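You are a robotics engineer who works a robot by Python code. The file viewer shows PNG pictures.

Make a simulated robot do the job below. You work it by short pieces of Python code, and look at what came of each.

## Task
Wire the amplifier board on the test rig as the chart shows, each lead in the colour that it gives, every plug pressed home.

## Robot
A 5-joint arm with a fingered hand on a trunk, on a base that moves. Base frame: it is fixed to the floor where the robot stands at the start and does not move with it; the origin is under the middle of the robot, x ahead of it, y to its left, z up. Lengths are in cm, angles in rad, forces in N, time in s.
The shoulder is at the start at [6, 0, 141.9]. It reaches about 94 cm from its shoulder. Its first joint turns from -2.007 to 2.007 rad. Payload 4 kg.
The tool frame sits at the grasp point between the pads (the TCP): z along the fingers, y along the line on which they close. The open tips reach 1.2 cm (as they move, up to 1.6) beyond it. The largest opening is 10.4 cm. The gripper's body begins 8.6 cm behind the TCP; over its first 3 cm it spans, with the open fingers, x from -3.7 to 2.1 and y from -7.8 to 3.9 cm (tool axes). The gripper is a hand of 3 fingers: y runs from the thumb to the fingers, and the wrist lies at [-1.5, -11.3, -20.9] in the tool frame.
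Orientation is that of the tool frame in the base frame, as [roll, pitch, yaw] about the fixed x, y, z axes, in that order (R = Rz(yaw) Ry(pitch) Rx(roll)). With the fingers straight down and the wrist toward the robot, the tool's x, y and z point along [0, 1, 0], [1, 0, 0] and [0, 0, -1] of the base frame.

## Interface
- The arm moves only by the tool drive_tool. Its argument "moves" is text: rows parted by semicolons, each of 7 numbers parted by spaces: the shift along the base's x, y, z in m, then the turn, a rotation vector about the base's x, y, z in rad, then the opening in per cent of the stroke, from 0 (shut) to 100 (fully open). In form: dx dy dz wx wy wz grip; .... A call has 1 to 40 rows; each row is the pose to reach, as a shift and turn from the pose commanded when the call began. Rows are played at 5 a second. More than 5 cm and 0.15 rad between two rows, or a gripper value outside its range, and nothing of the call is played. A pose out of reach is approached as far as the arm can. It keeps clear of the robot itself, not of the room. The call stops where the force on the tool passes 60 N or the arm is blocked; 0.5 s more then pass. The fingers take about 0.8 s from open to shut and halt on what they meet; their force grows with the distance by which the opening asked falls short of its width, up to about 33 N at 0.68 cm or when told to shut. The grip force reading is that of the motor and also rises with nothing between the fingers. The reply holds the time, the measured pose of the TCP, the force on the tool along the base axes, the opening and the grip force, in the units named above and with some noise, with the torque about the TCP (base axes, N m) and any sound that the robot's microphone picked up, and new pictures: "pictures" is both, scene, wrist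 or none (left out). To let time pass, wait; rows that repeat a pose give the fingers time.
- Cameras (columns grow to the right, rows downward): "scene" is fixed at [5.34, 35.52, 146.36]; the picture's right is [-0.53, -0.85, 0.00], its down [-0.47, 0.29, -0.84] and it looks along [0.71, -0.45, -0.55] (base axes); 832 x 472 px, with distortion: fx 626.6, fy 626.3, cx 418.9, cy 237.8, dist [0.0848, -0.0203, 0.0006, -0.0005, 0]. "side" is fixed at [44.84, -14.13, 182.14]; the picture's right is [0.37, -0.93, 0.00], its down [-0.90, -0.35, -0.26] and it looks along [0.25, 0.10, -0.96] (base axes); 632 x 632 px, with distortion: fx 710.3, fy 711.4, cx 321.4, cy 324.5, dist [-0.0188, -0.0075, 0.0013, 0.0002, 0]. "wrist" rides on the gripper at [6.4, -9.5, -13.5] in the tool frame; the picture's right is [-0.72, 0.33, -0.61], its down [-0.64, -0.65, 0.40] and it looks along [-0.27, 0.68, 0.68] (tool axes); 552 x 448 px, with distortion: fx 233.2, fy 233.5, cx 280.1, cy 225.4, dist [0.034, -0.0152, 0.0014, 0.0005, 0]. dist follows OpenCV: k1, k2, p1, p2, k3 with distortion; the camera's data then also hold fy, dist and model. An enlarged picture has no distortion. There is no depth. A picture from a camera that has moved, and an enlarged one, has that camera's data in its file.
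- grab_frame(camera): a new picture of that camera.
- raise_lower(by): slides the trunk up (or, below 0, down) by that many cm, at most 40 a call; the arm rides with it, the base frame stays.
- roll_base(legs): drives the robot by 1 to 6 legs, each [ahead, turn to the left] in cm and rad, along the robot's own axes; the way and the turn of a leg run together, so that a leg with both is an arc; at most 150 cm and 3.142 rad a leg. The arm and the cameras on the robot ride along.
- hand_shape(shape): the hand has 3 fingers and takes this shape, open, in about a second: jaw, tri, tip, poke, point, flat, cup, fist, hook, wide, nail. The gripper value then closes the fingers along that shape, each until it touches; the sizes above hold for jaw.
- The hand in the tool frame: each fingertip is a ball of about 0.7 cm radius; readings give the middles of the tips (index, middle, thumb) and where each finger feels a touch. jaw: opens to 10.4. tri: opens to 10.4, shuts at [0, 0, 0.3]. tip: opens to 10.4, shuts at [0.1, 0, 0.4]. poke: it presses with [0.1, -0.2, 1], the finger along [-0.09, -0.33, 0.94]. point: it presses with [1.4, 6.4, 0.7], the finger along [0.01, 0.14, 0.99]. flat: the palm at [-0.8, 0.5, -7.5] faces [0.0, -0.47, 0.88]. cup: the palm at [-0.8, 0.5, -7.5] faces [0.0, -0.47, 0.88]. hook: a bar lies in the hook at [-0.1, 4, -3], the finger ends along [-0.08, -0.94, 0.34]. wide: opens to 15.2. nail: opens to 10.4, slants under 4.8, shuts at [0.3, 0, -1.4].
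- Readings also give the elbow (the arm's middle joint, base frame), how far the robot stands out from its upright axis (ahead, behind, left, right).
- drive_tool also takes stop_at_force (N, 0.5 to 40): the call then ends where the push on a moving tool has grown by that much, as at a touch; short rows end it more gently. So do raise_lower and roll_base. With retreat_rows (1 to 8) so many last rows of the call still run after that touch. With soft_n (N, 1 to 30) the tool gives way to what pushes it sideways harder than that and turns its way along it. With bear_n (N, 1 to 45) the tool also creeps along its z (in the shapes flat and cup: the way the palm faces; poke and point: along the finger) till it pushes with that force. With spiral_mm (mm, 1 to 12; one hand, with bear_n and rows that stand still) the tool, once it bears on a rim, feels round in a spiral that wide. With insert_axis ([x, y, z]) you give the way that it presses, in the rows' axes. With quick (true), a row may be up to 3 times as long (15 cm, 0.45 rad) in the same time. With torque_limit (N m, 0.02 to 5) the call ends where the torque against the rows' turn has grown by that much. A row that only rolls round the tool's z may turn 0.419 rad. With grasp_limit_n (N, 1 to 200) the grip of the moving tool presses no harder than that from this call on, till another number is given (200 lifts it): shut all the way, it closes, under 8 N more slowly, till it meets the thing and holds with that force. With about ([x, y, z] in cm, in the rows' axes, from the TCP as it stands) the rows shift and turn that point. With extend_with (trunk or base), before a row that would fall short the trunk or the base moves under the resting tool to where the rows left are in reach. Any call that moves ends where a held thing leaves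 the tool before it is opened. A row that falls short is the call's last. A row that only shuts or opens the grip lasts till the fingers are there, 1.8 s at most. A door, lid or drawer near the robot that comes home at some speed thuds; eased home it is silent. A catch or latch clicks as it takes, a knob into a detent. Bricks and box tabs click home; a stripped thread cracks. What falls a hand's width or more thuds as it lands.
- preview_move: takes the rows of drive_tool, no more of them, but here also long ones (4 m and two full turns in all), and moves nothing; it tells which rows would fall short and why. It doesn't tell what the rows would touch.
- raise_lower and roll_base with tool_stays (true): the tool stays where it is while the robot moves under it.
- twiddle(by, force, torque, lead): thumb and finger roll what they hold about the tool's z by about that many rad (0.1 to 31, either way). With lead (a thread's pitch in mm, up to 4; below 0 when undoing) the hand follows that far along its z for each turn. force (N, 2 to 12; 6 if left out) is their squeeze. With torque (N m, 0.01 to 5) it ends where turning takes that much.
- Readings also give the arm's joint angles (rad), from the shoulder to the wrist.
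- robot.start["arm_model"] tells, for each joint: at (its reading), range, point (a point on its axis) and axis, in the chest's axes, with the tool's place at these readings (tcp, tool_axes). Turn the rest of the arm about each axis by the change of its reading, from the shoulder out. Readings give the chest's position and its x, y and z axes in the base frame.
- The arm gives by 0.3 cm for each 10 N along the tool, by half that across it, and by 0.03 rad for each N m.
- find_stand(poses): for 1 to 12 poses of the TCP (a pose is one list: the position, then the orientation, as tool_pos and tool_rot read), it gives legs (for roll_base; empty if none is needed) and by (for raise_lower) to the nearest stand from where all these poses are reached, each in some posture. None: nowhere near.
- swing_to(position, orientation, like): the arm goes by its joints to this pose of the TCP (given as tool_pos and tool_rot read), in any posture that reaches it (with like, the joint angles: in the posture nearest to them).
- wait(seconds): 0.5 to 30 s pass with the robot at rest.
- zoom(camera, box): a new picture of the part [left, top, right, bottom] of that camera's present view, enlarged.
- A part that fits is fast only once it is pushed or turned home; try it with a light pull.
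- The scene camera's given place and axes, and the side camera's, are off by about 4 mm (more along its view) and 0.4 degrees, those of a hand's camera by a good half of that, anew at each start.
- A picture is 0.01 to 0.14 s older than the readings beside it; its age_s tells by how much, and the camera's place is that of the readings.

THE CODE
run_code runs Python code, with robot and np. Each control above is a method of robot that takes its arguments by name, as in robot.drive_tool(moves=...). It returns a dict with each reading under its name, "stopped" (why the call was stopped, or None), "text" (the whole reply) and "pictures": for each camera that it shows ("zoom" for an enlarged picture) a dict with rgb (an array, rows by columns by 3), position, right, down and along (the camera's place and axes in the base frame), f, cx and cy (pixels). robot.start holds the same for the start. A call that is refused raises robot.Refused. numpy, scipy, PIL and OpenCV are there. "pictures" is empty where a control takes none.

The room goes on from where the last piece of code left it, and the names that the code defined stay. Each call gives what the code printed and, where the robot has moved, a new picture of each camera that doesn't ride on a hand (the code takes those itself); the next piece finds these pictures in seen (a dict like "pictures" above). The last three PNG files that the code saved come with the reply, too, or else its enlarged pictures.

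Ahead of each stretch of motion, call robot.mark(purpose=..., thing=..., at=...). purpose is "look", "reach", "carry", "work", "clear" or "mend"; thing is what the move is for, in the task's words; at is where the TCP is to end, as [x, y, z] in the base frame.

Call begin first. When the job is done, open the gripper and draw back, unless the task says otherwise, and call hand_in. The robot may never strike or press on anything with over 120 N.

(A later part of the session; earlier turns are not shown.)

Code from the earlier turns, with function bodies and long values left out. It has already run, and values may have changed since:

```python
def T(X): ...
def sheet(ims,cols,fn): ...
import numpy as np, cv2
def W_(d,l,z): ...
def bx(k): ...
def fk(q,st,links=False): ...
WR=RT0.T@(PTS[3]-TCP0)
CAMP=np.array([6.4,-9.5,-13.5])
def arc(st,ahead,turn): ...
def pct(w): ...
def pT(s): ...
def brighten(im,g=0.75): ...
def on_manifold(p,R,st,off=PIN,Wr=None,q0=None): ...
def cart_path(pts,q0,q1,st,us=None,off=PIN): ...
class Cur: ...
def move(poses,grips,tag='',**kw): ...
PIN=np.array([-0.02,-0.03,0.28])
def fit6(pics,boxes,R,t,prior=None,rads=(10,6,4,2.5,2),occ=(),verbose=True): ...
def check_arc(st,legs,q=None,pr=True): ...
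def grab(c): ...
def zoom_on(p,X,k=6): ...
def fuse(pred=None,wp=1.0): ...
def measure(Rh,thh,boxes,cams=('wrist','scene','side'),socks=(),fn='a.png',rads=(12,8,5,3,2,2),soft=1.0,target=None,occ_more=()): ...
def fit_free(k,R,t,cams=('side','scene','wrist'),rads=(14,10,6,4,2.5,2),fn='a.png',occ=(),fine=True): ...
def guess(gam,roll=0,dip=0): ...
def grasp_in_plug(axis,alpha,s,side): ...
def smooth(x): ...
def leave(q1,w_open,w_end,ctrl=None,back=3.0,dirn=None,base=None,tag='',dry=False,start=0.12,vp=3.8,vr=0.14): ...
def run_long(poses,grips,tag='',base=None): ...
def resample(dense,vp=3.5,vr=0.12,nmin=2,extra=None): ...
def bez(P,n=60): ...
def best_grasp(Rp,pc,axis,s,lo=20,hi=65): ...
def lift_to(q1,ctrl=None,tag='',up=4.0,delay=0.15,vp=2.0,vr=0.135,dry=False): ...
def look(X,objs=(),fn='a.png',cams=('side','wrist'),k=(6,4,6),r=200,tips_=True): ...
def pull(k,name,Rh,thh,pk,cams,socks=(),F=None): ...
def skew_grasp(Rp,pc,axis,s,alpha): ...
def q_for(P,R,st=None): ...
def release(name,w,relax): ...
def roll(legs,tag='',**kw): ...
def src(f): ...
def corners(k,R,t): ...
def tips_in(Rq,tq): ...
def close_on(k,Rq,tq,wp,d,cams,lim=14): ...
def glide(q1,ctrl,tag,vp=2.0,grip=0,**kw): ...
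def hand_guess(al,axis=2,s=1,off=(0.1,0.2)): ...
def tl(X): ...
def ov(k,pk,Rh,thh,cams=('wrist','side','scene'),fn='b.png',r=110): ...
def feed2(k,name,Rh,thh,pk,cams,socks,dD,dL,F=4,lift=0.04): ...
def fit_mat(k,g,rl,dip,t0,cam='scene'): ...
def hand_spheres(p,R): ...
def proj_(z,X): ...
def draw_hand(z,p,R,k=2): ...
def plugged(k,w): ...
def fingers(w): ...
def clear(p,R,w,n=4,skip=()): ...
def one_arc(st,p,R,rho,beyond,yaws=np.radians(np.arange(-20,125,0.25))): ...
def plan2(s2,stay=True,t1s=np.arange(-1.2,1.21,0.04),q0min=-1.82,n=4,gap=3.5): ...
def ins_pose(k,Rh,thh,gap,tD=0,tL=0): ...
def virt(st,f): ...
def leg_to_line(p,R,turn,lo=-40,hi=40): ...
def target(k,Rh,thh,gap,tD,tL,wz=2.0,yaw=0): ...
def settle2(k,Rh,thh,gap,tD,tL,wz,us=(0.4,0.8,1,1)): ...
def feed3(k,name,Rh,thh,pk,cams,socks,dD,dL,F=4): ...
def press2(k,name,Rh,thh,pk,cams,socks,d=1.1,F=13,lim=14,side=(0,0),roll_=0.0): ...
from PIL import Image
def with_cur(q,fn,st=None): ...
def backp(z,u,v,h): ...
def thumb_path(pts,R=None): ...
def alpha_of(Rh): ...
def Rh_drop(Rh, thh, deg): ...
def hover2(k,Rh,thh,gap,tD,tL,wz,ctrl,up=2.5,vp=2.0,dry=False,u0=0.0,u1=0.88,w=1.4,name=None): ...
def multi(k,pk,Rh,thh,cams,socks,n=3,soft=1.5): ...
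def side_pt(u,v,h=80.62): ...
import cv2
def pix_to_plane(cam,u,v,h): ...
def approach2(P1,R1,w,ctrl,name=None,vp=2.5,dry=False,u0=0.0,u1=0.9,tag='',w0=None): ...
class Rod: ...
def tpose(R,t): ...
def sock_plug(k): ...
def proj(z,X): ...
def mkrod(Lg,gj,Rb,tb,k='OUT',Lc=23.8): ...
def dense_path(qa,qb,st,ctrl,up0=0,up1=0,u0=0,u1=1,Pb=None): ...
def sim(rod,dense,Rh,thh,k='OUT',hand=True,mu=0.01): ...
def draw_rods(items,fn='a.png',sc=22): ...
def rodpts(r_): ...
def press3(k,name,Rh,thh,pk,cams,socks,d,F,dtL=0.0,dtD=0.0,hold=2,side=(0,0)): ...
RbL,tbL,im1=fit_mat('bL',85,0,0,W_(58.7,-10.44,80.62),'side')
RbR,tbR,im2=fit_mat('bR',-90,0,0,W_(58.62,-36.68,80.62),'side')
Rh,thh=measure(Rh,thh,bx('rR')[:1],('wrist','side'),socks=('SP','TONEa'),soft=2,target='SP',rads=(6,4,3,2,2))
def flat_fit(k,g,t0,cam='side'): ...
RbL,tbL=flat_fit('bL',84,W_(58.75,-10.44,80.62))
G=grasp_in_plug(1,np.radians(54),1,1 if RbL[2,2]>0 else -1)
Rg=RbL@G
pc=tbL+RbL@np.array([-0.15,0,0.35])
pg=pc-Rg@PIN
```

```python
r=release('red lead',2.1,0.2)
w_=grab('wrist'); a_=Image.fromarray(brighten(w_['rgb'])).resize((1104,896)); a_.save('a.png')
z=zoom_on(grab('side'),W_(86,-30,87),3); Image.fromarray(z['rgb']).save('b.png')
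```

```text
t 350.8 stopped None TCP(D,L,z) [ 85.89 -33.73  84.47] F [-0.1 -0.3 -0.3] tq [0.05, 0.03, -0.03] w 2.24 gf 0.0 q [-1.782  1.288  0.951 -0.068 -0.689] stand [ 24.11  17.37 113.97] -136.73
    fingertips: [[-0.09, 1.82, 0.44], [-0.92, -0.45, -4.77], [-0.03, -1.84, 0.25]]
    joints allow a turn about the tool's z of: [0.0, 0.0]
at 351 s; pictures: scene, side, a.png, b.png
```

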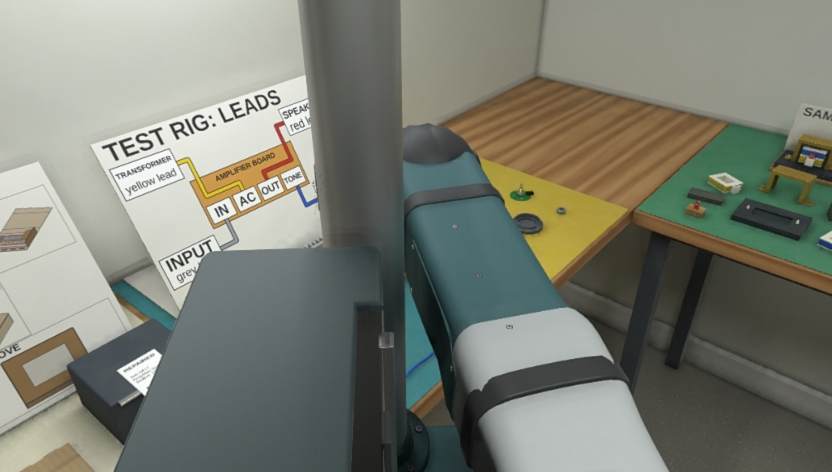

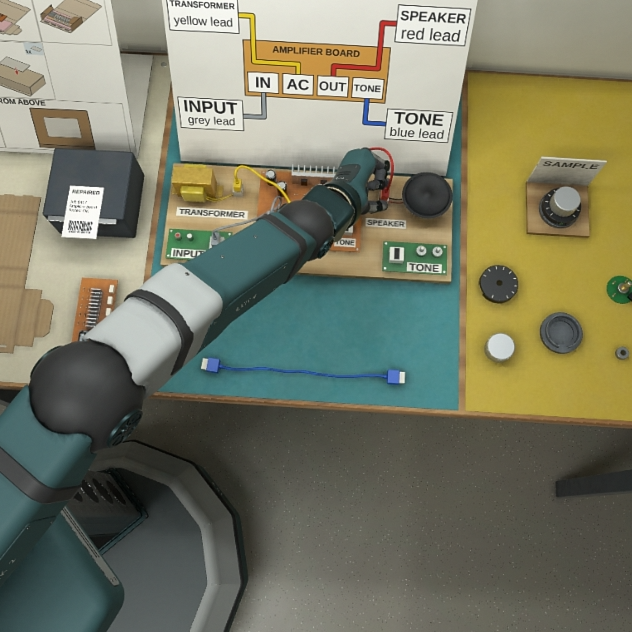

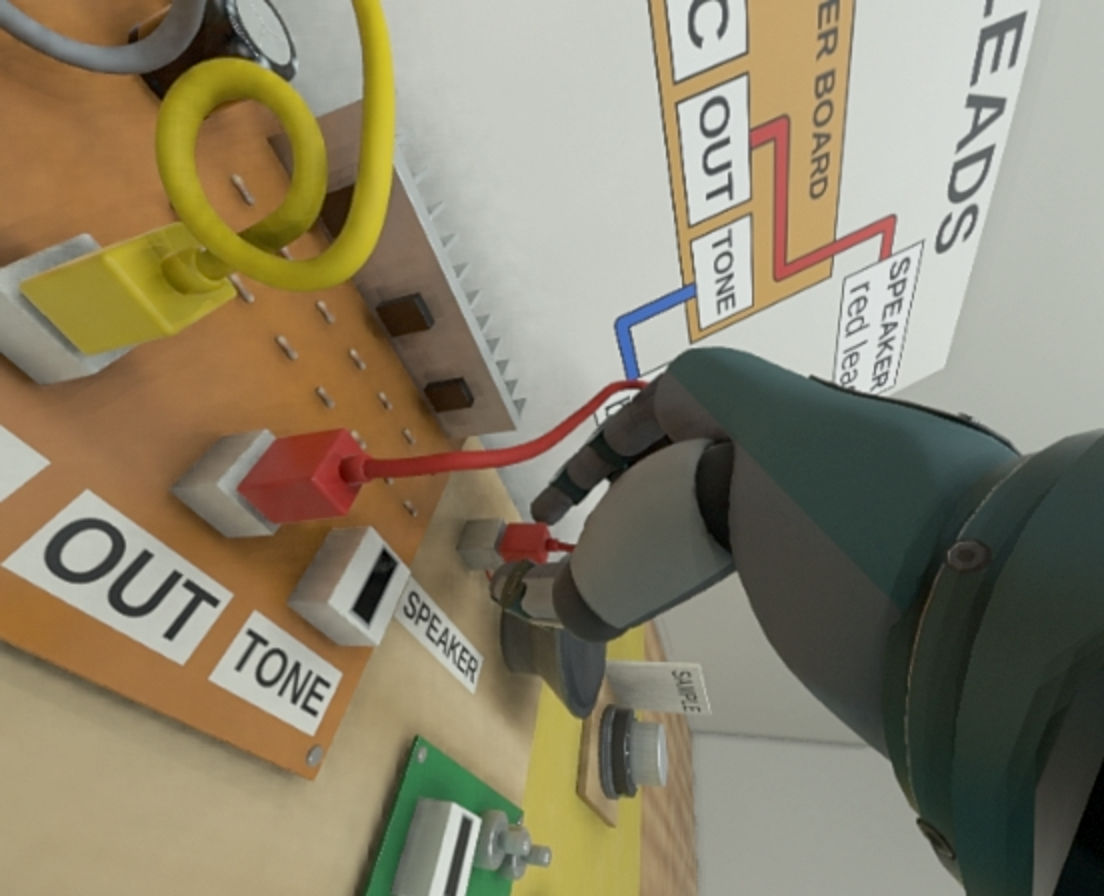

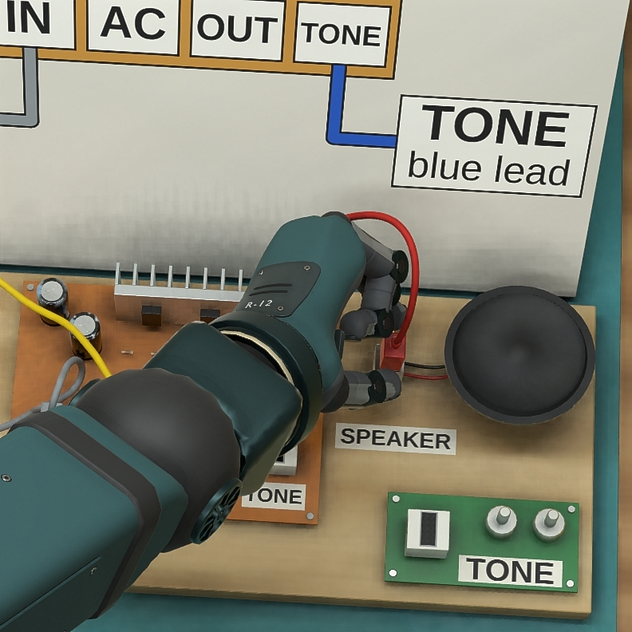

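```python
tbL=W_(58.64,-10.43,80.62); RbL=guess(85.8,0,0)
G=grasp_in_plug(1,np.radians(54),1,1); Rg=RbL@G; pc=tbL+RbL@np.array([-0.15,0,0.35]); pg=pc-Rg@PIN
e,s2,yaw,leg=one_arc(Cur.st,pg,Rg,34,False)
qh=q_for(pg+np.array([0,0,4.0]),Rg,s2); print(qh.round(2),pT(s2),leg)
poses,grips=leave(qh,2.1,2.75,ctrl=[W_(80,-28,98),W_(66,-20,93)],back=4.0,dirn=W_(-0.1,0.45,1),dry=True)
for (p,R),g in list(zip(poses,grips))[2::2]:
    print(T(p).round(1),'cam',T(p+R@CAMP).round(0), clear(p,R,2.1,2))
robot.mark(purpose='clear',thing='red lead',at=poses[-1][0].round(1).tolist())
r=run_long(poses[2:],grips[2:],'leave SP')
fuse()
z=zoom_on(grab('side'),W_(83,-28,85),3); Image.fromarray(z['rgb']).save('a.png')
w_=grab('wrist'); Image.fromarray(brighten(w_['rgb'])).resize((1104,896)).save('b.png')
```

```text
[-1.7   0.91  2.2  -1.05  1.16] [ 17.64 -45.94 113.85 -54.91] (np.float64(69.30149896603187), np.float64(1.426890329081318))
24 [[86.0, -34.0, 84.0], [86.0, -33.0, 86.0], [83.0, -30.0, 93.0], [77.0, -26.0, 94.0], [72.0, -23.0, 93.0], [67.0, -20.0, 90.0]]
[ 85.9 -33.6  84.6] cam [ 76. -20.  91.] pSP 0.1@z0 rSP 0.5@z0
[ 85.7 -32.8  86.3] cam [ 76. -20.  93.] rSP 0.8@z0 pSP 1.0@z0
[ 85.3 -31.7  89.1] cam [ 75. -19.  95.] rSP 3.4@z0 pSP 3.8@z0
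[ 82.6 -29.5  92.8] cam [ 73. -16. 100.] rOUT 7.2@z0 rSP 7.8@z0
[ 79.5 -27.6  94. ] cam [ 71. -14. 102.] rOUT 7.7@z0 pOUT 8.3@z0
[ 76.8 -26.1  94.2] cam [ 69. -13. 103.] rOUT 8.5@z0 pOUT 9.0@z0
[ 74.4 -24.6  93.8] cam [ 68. -12. 104.] rOUT 9.3@z0 pOUT 9.8@z0
[ 72.  -23.3  93.1] cam [ 65. -11. 104.] rOUT 10.2@z0 pOUT 10.6@z0
[ 69.5 -21.8  91.8] cam [ 63. -11. 104.] rig 10.2@z0 mat 10.6@z0
[ 66.7 -20.   89.5] cam [ 59. -10. 102.] mat 8.5@z0 rig 9.7@z0
[ 64.6 -18.4  85.9] cam [57. -9. 99.] mat 5.0@z0 rig 9.0@z0
t 355.9 stopped None TCP(D,L,z) [ 64.52 -18.32  85.35] F [-1.   0.2  0.7] tq [0.0, 0.0, 0.0] w 2.61 gf 0.0 q [-1.7    0.915  2.201 -1.061  1.154] stand [ 24.21  17.46 113.98] -136.75
    fingertips: [[0.06, 2.05, 0.43], [-1.01, -0.44, -4.78], [-0.04, -2.13, 0.28]]
    joints allow a turn about the tool's z of: [0.0, 0.0]
    off aim [ 0.01 -0.05  0.01] [-0.14 -0.05 -0.11]
at 356 s; pictures: scene, side, a.png, b.png
```

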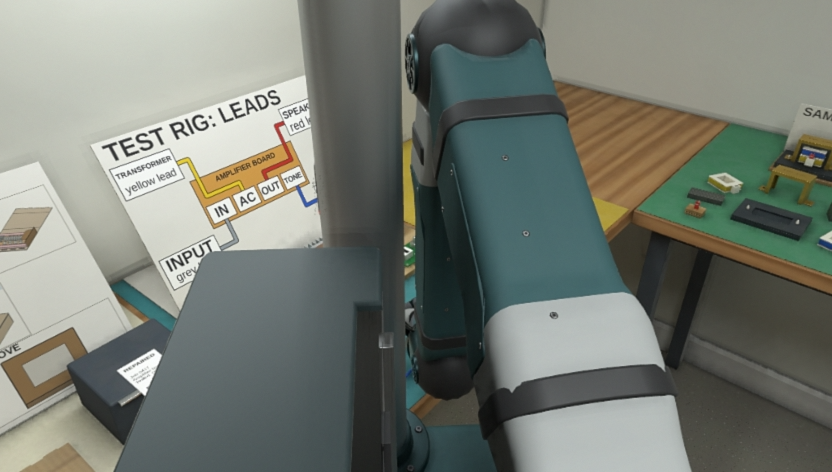

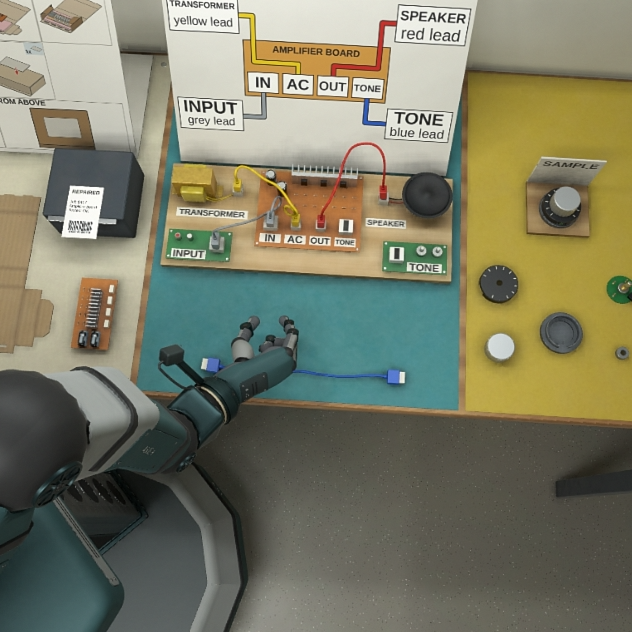

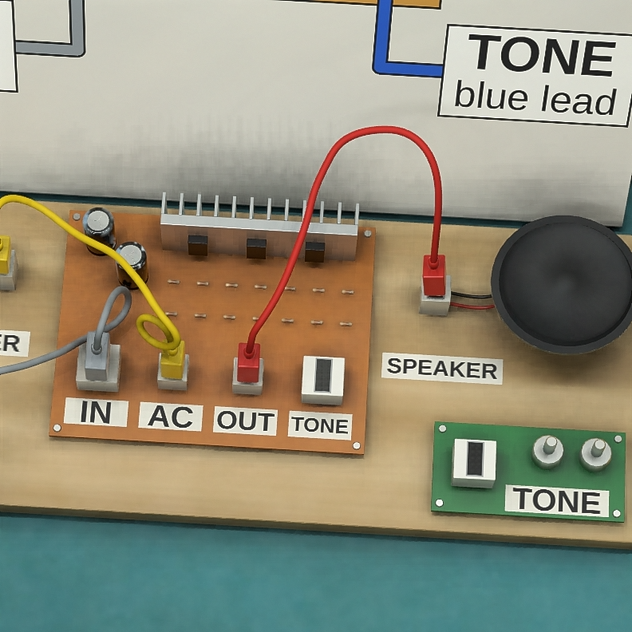

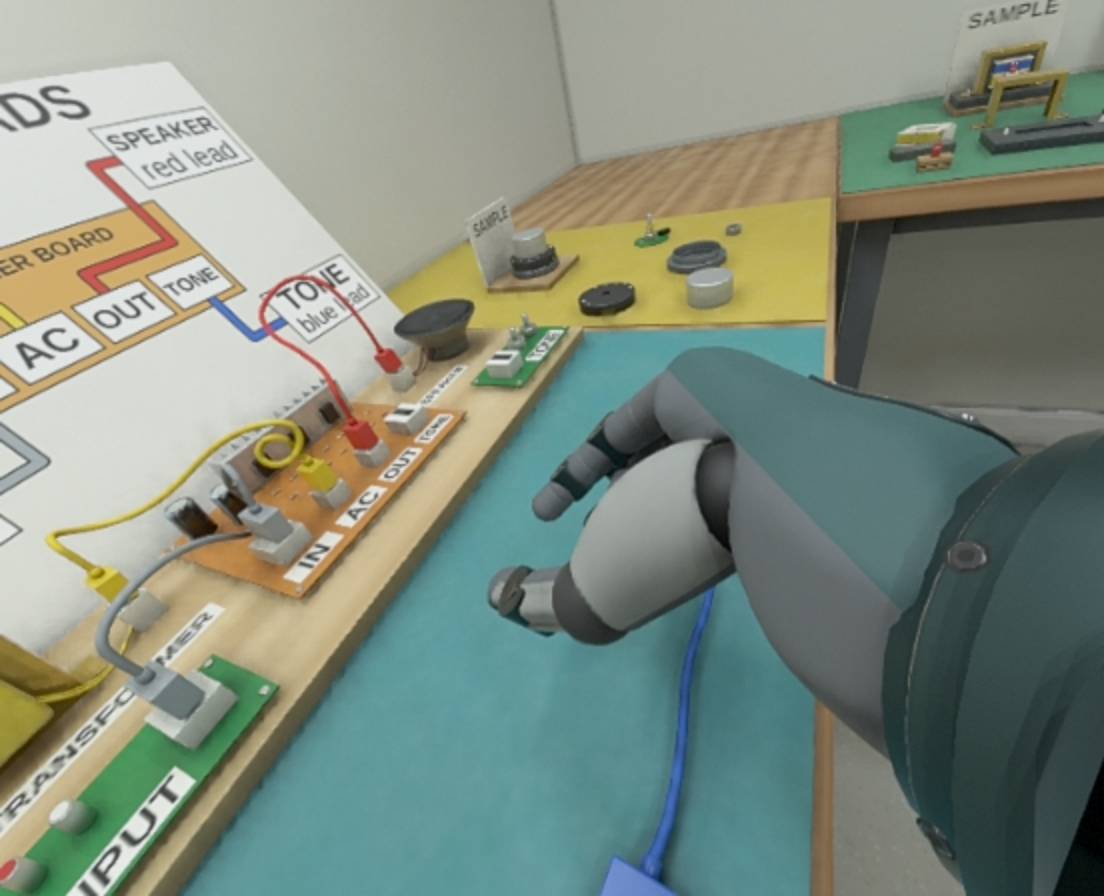

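```python
e,s2,yaw,leg=one_arc(Cur.st,pg,Rg,34,False)
_,ck=check_arc(Cur.st,[leg],Cur.q); assert min(ck)>3.5
print([clear(*fk(Cur.q,arc(Cur.st,leg[0]*u,leg[1]*u)),2.7,1) for u in (0.25,0.5,0.75,1)])
robot.mark(purpose='reach',thing='blue lead',at=fk(Cur.q,s2)[0].round(1).tolist())
r=roll([leg],'orbit to bL')
Rq,tq=fit_free('bL',RbL,tbL,cams=('scene','side'),rads=(10,6,4,2.5,2))[:2]
pc=tq+Rq@np.array([-0.15,0,0.35])
Gb,Rb=best_grasp(Rq,pc,1,1,lo=35,hi=70)
Rs=skew_grasp(Rq,pc,1,1,54)
print(tips_in(Rq,tq))
```

```text
end [ 17.62 -45.92 113.98 -55.16] clearance leg, mast-table, mast-table2 [19.  11.1 28.7] [[64.0, -16.0], [64.0, -15.0], [62.0, -13.0], [61.0, -12.0], [59.0, -11.0]]
['mat 4.5@z0', 'mat 4.5@z0', 'mat 4.5@z0', 'mat 4.5@z0']
t 360.3 stopped None TCP(D,L,z) [ 58.67 -11.64  85.35] F [-0.1 -1.  -1.2] tq [0.02, -0.03, 0.02] w 2.61 gf 0.1 q [-1.7    0.915  2.203 -1.061  1.154] stand [ 17.28 -46.01 114.03] -55.45
    fingertips: [[0.06, 2.05, 0.43], [-1.01, -0.44, -4.78], [-0.04, -2.13, 0.28]]
    cut short: leg 1
    wanted [ 17.62 -45.92 113.98 -55.16] got [ 17.32 -46.05 114.03 -55.47]
   fit: n [224, 163] median px 0.12 sd [0.   0.   0.01] [0.3 0.3 0.2]
   bL [ 58.73 -10.36  80.62] nose bearing 84.5, dip 0.5 width axis [-1.    0.1  -0.01] thickness axis [-0.01  0.01  1.  ]
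   alpha 58.3
   skew 1.5
[array([-0.97, -2.2 ,  4.52]), array([-1.19,  1.98,  4.53])]
at 360 s; pictures: scene, side, a.png
```

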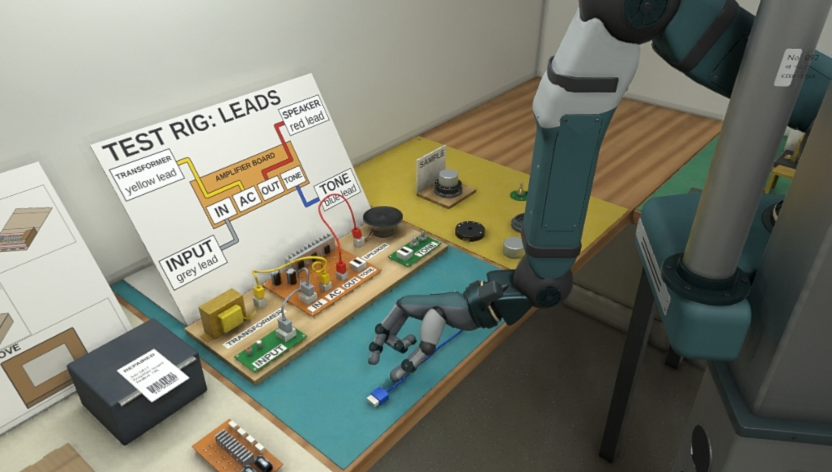

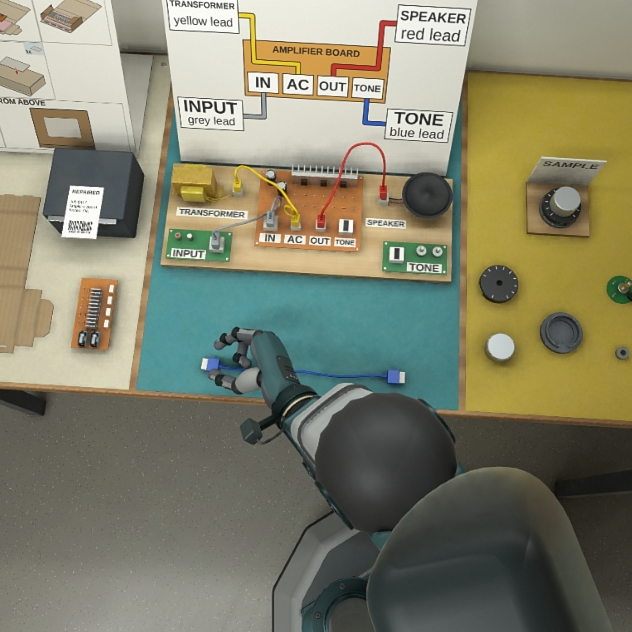

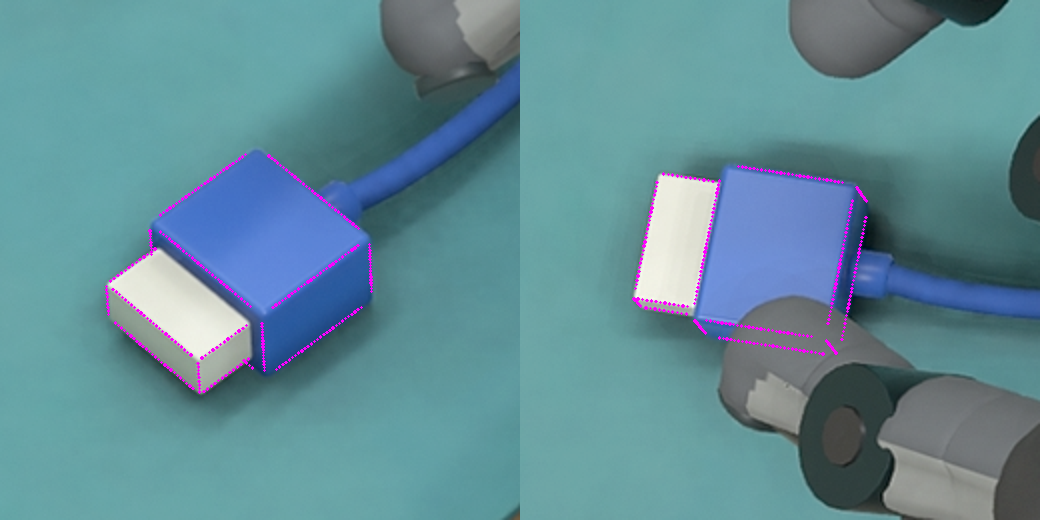

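```python
Rg=skew_grasp(Rq,pc,1,1,56)
pc=tq+Rq@np.array([-0.2,-0.02,0.3])
print(clear(pc-Rg@PIN,Rg,2.7,3))
P_=Cur.p+Cur.R@PIN
(pp,Rp_),q1,e,er=on_manifold(pc,Rg,Cur.st,PIN)
dense,qs=cart_path(bez([P_,pc+W_(0,-0.1,2.2),pc]),Cur.q.copy(),q1,Cur.st,smooth(np.linspace(0,1,60)/0.6))
dense[0]=(Cur.p,Cur.R)
poses,us=resample(dense,0.6,0.1); poses=poses+[poses[-1]]
robot.mark(purpose='reach',thing='blue lead',at=poses[-1][0].round(1).tolist())
r=move(poses,pct(2.75),'down bL',stop_at_force=2.5)
print(tips_in(Rq,tq))
zs=look(tq+np.array([0,0,0.3]),[(bx('bL'),Rq,tq)],'a.png',cams=('side','scene','wrist'),k=(6,4,6),r=200)
```

```text
skew 0.8
mat 0.2@z0 rig 11.1@z-3 sINPUT 13.5@z-3
t 363.8 stopped None TCP(D,L,z) [ 58.56 -10.77  81.1 ] F [ 0.7 -0.1  0.5] tq [-0.02, -0.01, 0.0] w 2.7 gf 0.1 q [-1.714  1.061  2.105 -1.131  1.173] stand [ 17.06 -46.16 113.86] -55.54
    fingertips: [[0.06, 2.05, 0.43], [-1.01, -0.44, -4.78], [-0.04, -2.13, 0.28]]
    touch: [-, -, [-0.44, -2.36, 1.1]]
    joints allow a turn about the tool's z of: [0.0, 0.0]
    off aim [-0.05 -0.03  0.03] [-0.03 -0.01  0.01]
[array([-0.04, -2.05,  0.32]), array([-0.28,  2.13,  0.31])]
at 364 s; pictures: scene, side, a.png
```

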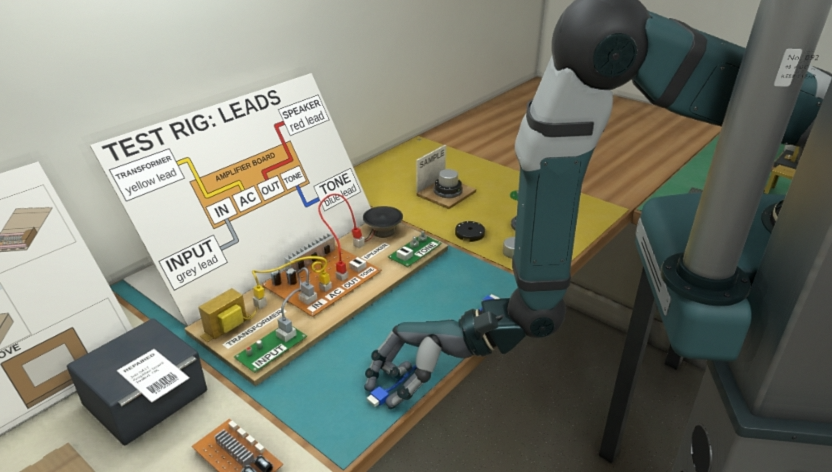

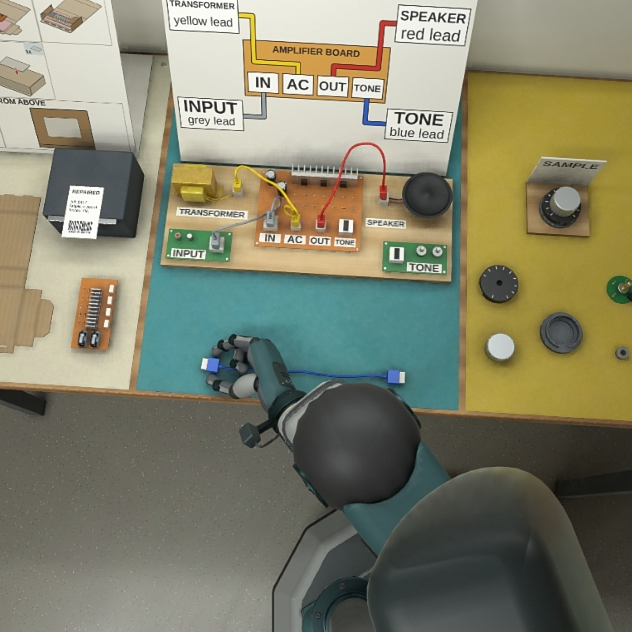

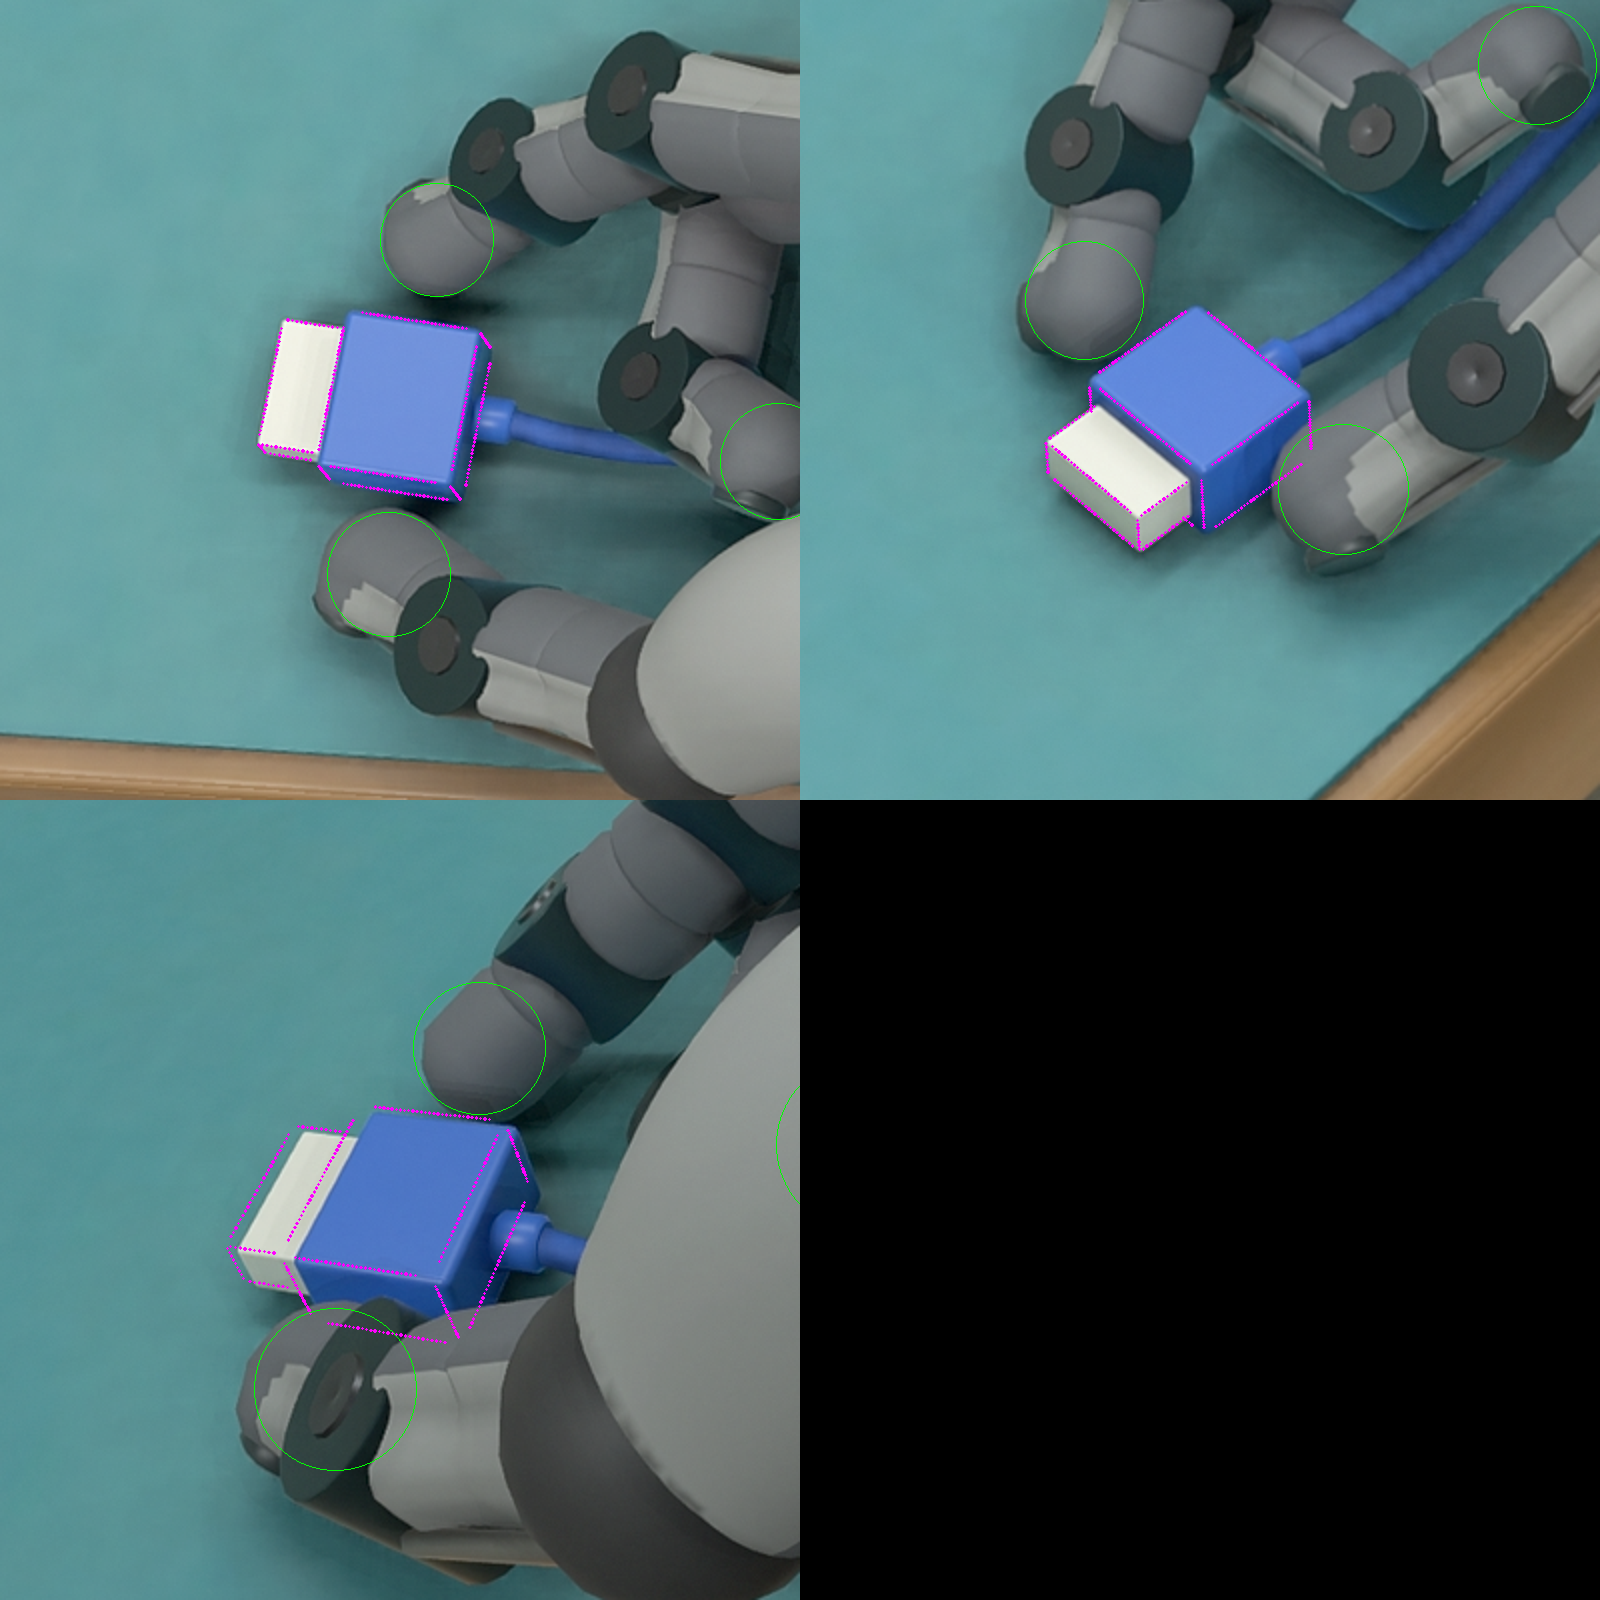

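```python
Rh,thh=close_on('bL',Rq,tq,1.97,W_(0.0,-0.08,-0.22),('scene','side','wrist'),lim=14)
print('alpha',alpha_of(Rh),Rh.round(2))
```

```text
t 365.4 stopped None TCP(D,L,z) [ 58.5  -10.82  80.96] F [-0.1  0.   3.1] tq [0.0, 0.0, -0.03] w 1.86 gf 13.7 q [-1.714  1.07   2.105 -1.14   1.173] stand [ 17.13 -46.08 114.03] -55.54
    mean force: [0.02, 0.92, 4.14]
    fingertips: [[0.12, 1.47, 0.37], [-0.8, -0.17, -5.84], [0.24, -1.63, 0.16]]
    touch: [[0.11, 1.01, 0.3], -, [0.12, -1.15, 0.35]]
    joints allow a turn about the tool's z of: [0.0, 0.0]
   fit n [('scene', 162), ('side', 151), ('wrist', 99)] [] px 0.16 tool moved [0.07 0.08 0.02] in hand [-0.13 -0.09  0.51] turned [ 2.1  0.7 -0.9] pinch in plug [-0.03 -0.07  0.39]
alpha 55.3 [[ 0.57 -0.01  0.82]
 [-0.03 -1.    0.01]
 [ 0.82 -0.03 -0.57]]
at 365 s; pictures: scene, side, a.png
```

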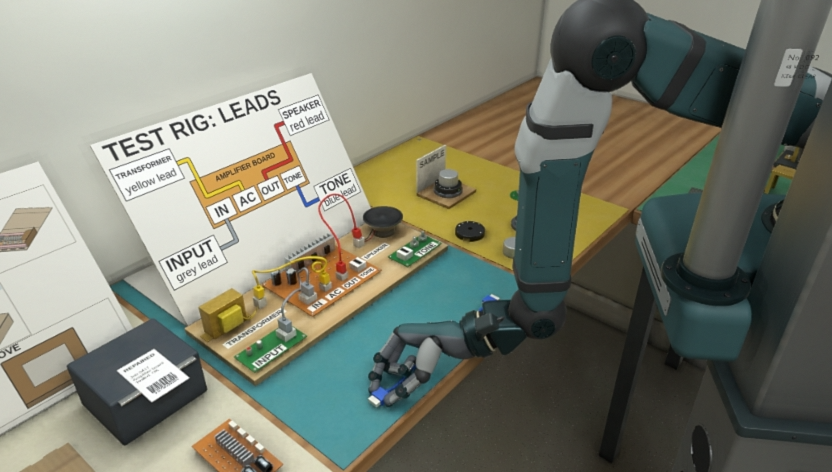

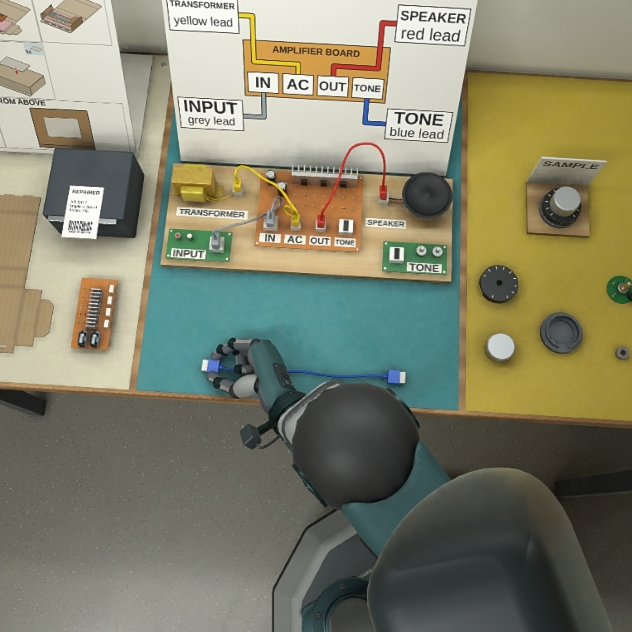

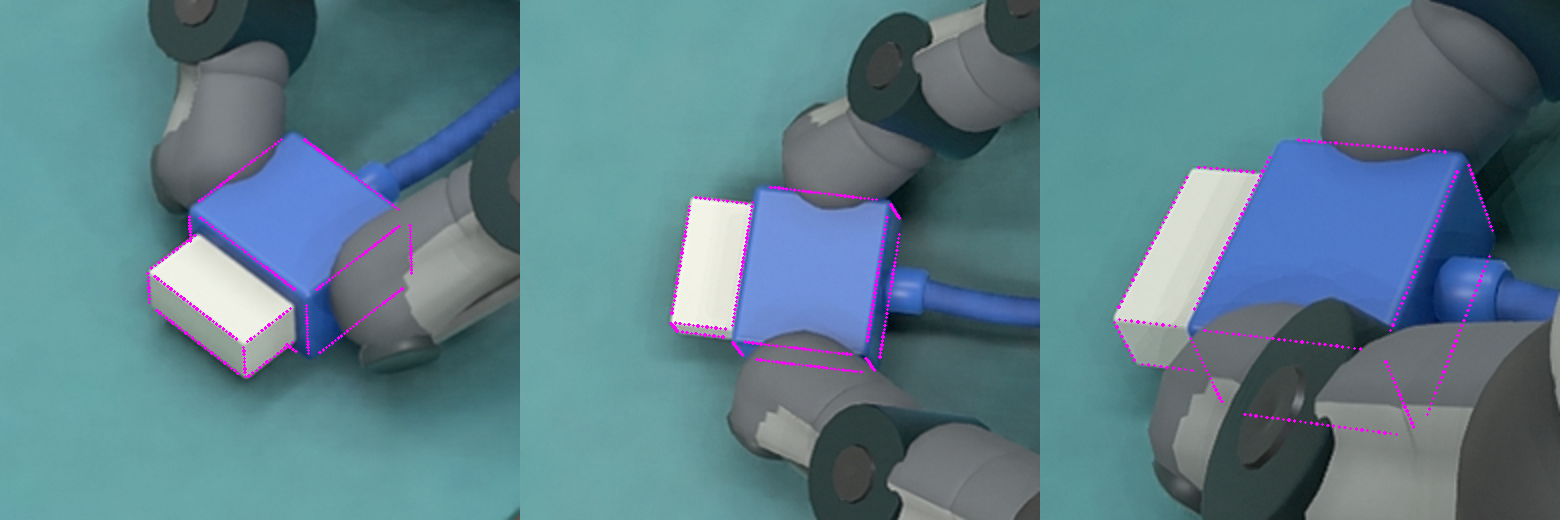

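```python
Rh2,th2=Rh_drop(Rh,thh,4.0)
pI,RI=ins_pose('TONEa',Rh2,th2,0.2,3,-3)
print(T(pI),'wrist',T(pI+RI@WR),clear(pI-np.array([0,0,0.9]),RI,2.0,5,skip=('sTONEa',)))
for rho in (58,60,62,64):
    e,s2,yaw,leg=one_arc(Cur.st,pI,RI,rho,False)
    q=q_for(pI,RI,s2)
    r_=leg[0]/leg[1]; h=Cur.st[3]
    icr=T(np.r_[Cur.st[:2]+r_*np.array([-np.sin(h),np.cos(h)]),0])
    print(rho,round(e,3),pT(s2),round(np.degrees(yaw),1),np.round(leg,3),q.round(2),'ICR',icr.round(1))
    for P in [(64,-12,84.6),(66,-13,84.6)]:
        q1=on_manifold(W_(*P),Cur.R,Cur.st,PIN)[1]
        check_arc(Cur.st,[leg],q1)
```

```text
[ 80.765 -28.193  85.127] wrist [ 67.993 -17.255 102.04 ] pOUT 1.4@z-2 amp 1.6@z0 rOUT 1.7@z-2 rig 1.9@z0 sOUT 2.3@z-1
58 0.038 [  25.16   20.32  114.08 -138.11] 102.8 [-72.912  -1.44 ] [-1.8   1.09  1.34 -0.21 -0.81] ICR [ 59.  -17.4   0. ]
   end [  25.2    20.31  114.08 -138.11] clearance leg, mast-table, mast-table2 [13.1  7.6 32.9] [[65.0, -14.0], [66.0, -16.0], [66.0, -18.0], [66.0, -20.0], [65.0, -22.0]]
   end [  25.2    20.31  114.08 -138.11] clearance leg, mast-table, mast-table2 [13.1  7.6 32.9] [[67.0, -15.0], [67.0, -18.0], [67.0, -20.0], [66.0, -22.0], [64.0, -24.0]]
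60 0.002 [  23.27   21.74  114.08 -134.61] 99.2 [-73.694  -1.379] [-1.73  1.14  1.23 -0.15 -0.81] ICR [ 61.3 -15.8   0. ]
   end [  23.28   21.74  114.08 -134.61] clearance leg, mast-table, mast-table2 [13.7  9.5 32.9] [[65.0, -13.0], [65.0, -14.0], [66.0, -15.0], [66.0, -17.0], [65.0, -18.0]]
   end [  23.28   21.74  114.08 -134.61] clearance leg, mast-table, mast-table2 [13.7  9.5 32.9] [[67.0, -15.0], [67.0, -16.0], [66.0, -17.0], [66.0, -19.0], [65.0, -20.0]]
62 0.034 [  21.39   23.13  114.08 -131.36] 96.0 [-74.551  -1.322] [-1.68  1.2   1.1  -0.09 -0.81] ICR [ 63.8 -14.1   0. ]
   end [  21.43   23.13  114.08 -131.36] clearance leg, mast-table, mast-table2 [14.4 11.5 32.9] [[64.0, -12.0], [65.0, -13.0], [65.0, -13.0], [66.0, -13.0], [66.0, -14.0]]
   end [  21.43   23.13  114.08 -131.36] clearance leg, mast-table, mast-table2 [14.4 11.5 32.9] [[66.0, -14.0], [66.0, -14.0], [66.0, -15.0], [66.0, -16.0], [65.0, -16.0]]
64 0.007 [  19.5    24.5   114.08 -128.11] 92.8 [-75.459  -1.265] [-1.62  1.26  0.96 -0.01 -0.81] ICR [ 66.4 -12.3   0. ]
   end [  19.51   24.5   114.08 -128.11] clearance leg, mast-table, mast-table2 [15.2 13.5 32.9] [[64.0, -12.0], [64.0, -11.0], [65.0, -11.0], [65.0, -10.0], [66.0, -10.0]]
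   end [  19.51   24.5   114.08 -128.11] clearance leg, mast-table, mast-table2 [15.2 13.5 32.9] [[66.0, -13.0], [66.0, -13.0], [65.0, -13.0], [65.0, -12.0], [65.0, -12.0]]
at 365 s; pictures: none, as the robot has not moved
```

```python
(pp,Rp_),q1,e_,er_=on_manifold(W_(64.5,-12.0,84.6),Cur.R,Cur.st,PIN)
robot.mark(purpose='carry',thing='blue lead',at=pp.round(1).tolist())
r=lift_to(q1,ctrl=None,tag='lift bL',up=3.5,delay=0.15,vp=1.5)
fuse()
Rh,thh=measure(Rh,thh,bx('bL'),('wrist','scene','side'),soft=2)
print('alpha',alpha_of(Rh),Rh.round(2))
```

```text
9 rows; camera lowest 94.0 wrist farthest D 50.2
t 367.8 stopped None TCP(D,L,z) [ 64.49 -12.37  84.63] F [ 0.4 -0.7  0.3] tq [0.0, 0.01, -0.03] w 1.92 gf 6.0 q [-1.627  0.963  2.073 -0.998  1.134] stand [ 17.18 -46.1  113.91] -55.61
    fingertips: [[0.05, 1.38, 0.46], [-0.8, -0.17, -5.84], [-0.01, -1.56, 0.18]]
    touch: [[-0.02, 0.86, 0.39], -, [0.02, -1.1, 0.33]]
    joints allow a turn about the tool's z of: [0.0, 0.0]
    off aim [-0.02 -0.15 -0.07] [-0.02  0.11 -0.04]
   fit n [('wrist', 101), ('scene', 157), ('side', 146)] [] px 0.16 tool moved [-0.03  0.15  0.02] in hand [-0.27 -0.09  0.57] turned [ 0.4  0.4 -0.7] pinch in plug [-0.03 -0.06  0.38]
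alpha 55.0 [[ 0.57 -0.02  0.82]
 [-0.04 -1.    0.  ]
 [ 0.82 -0.03 -0.57]]
at 368 s; pictures: scene, side, a.png
```

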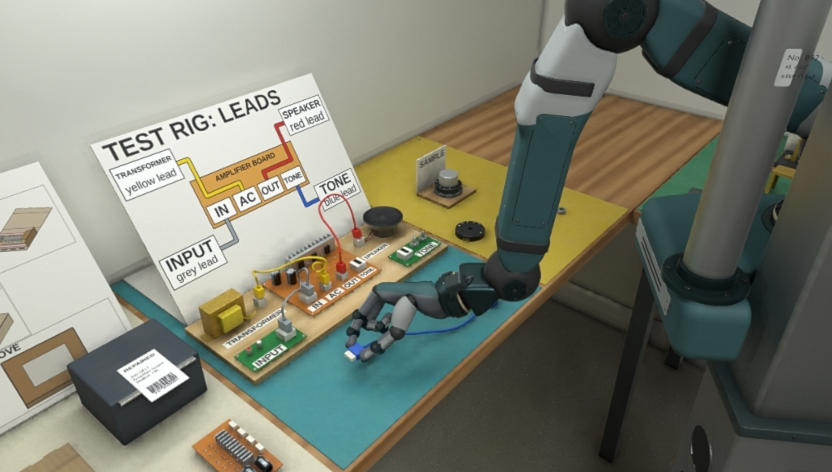

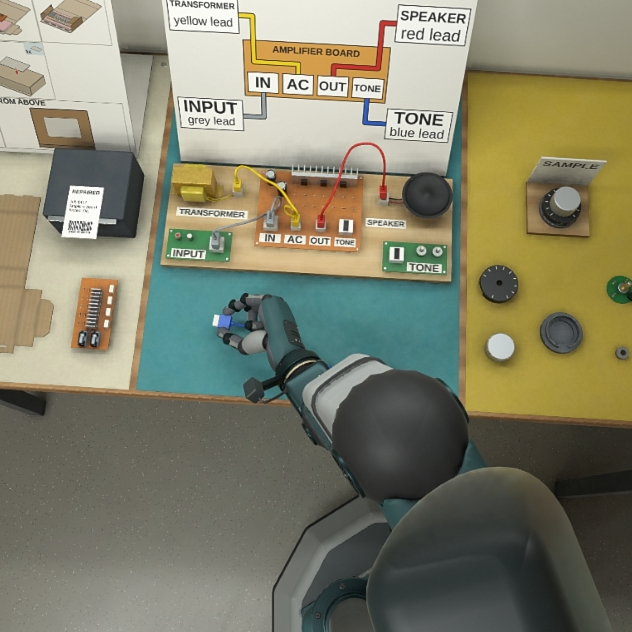

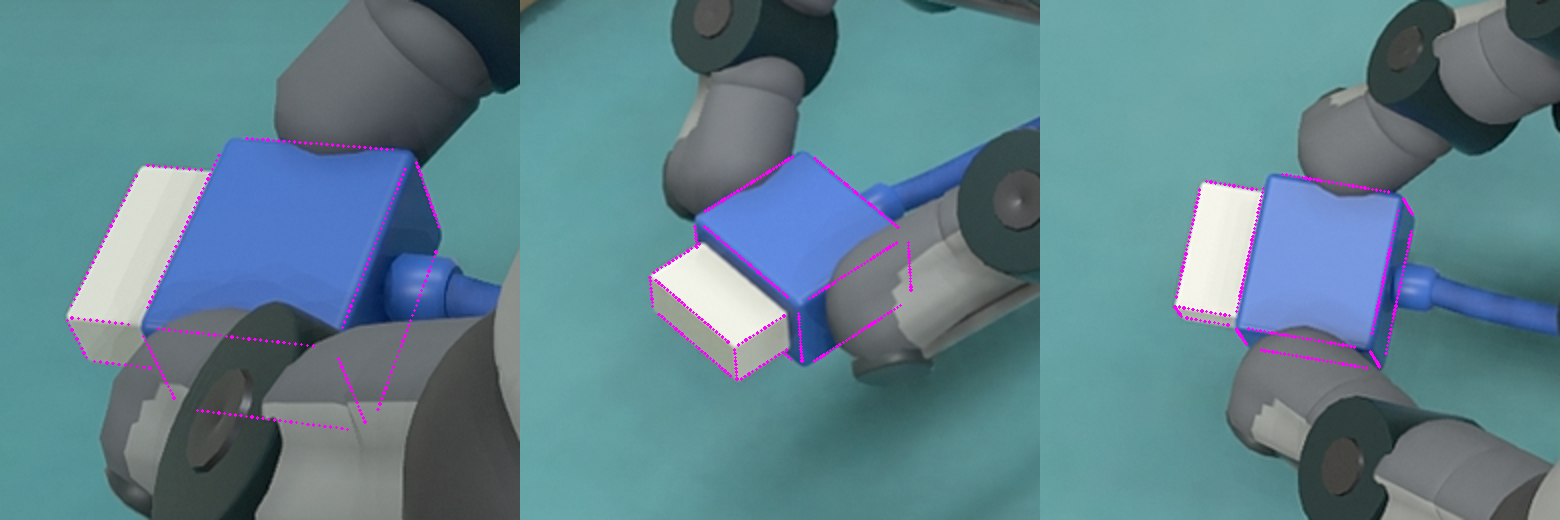

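```python
Rh2,th2=Rh_drop(Rh,thh,2.0)
pI,RI=ins_pose('TONEa',Rh2,th2,0.2,3,-3)
e,s2,yaw,leg=one_arc(Cur.st,pI,RI,61,False)
print(pT(s2),np.degrees(yaw),leg,q_for(pI,RI,s2).round(2))
_,ck=check_arc(Cur.st,[leg],Cur.q)
print([clear(*fk(Cur.q,arc(Cur.st,leg[0]*u,leg[1]*u)),2.0,1) for u in (0.25,0.5,0.75,1)])
assert min(ck)>3.5
robot.mark(purpose='carry',thing='blue lead',at=fk(Cur.q,s2)[0].round(1).tolist())
r=roll([leg],'orbit to TONEa')
Rh,thh=measure(Rh,thh,bx('bL'),('wrist','side'),soft=2)
print('alpha',alpha_of(Rh))
print(target('TONEa',Rh,thh,0.2,3,-3,1.0)[2:])
```

```text
[  21.38   21.22  113.97 -131.72] 97.5 (np.float64(-72.60412572281925), np.float64(-1.3287824836928275)) [-1.7   1.16  1.17 -0.11 -0.77]
   end [  21.44   21.22  113.97 -131.72] clearance leg, mast-table, mast-table2 [15.5 11.4 32.7] [[65.0, -13.0], [66.0, -14.0], [66.0, -15.0], [66.0, -16.0], [66.0, -17.0]]
['mat 3.8@z0', 'mat 3.8@z0', 'mat 3.8@z0', 'mat 3.8@z0']
t 372.2 stopped None TCP(D,L,z) [ 65.35 -18.09  84.5 ] F [-0.2  0.6  0. ] tq [0.01, 0.01, 0.01] w 1.87 gf 6.6 q [-1.627  0.967  2.072 -1.     1.134] stand [ 21.53  19.98 113.94] -132.07
    fingertips: [[-0.01, 1.43, 0.27], [-0.8, -0.17, -5.84], [0.09, -1.7, 0.32]]
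    touch: [[-0.05, 0.91, 0.24], -, [0.14, -1.12, 0.26]]
    cut short: leg 1
    wanted [  21.44   21.22  113.97 -131.72] got [  21.56   19.94  113.98 -132.12]
   fit n [('wrist', 101), ('side', 173)] [] px 0.12 tool moved [0.13 0.07 0.04] in hand [-0.23 -0.1   0.6 ] turned [-0.4  0.3  0.9] pinch in plug [-0.09 -0.02  0.4 ]
alpha 54.6
(array([-1.719,  1.147,  1.191, -0.09 , -0.764]), array([ 2.6, -2.8, -0.5]))
at 372 s; pictures: scene, side, a.png
```

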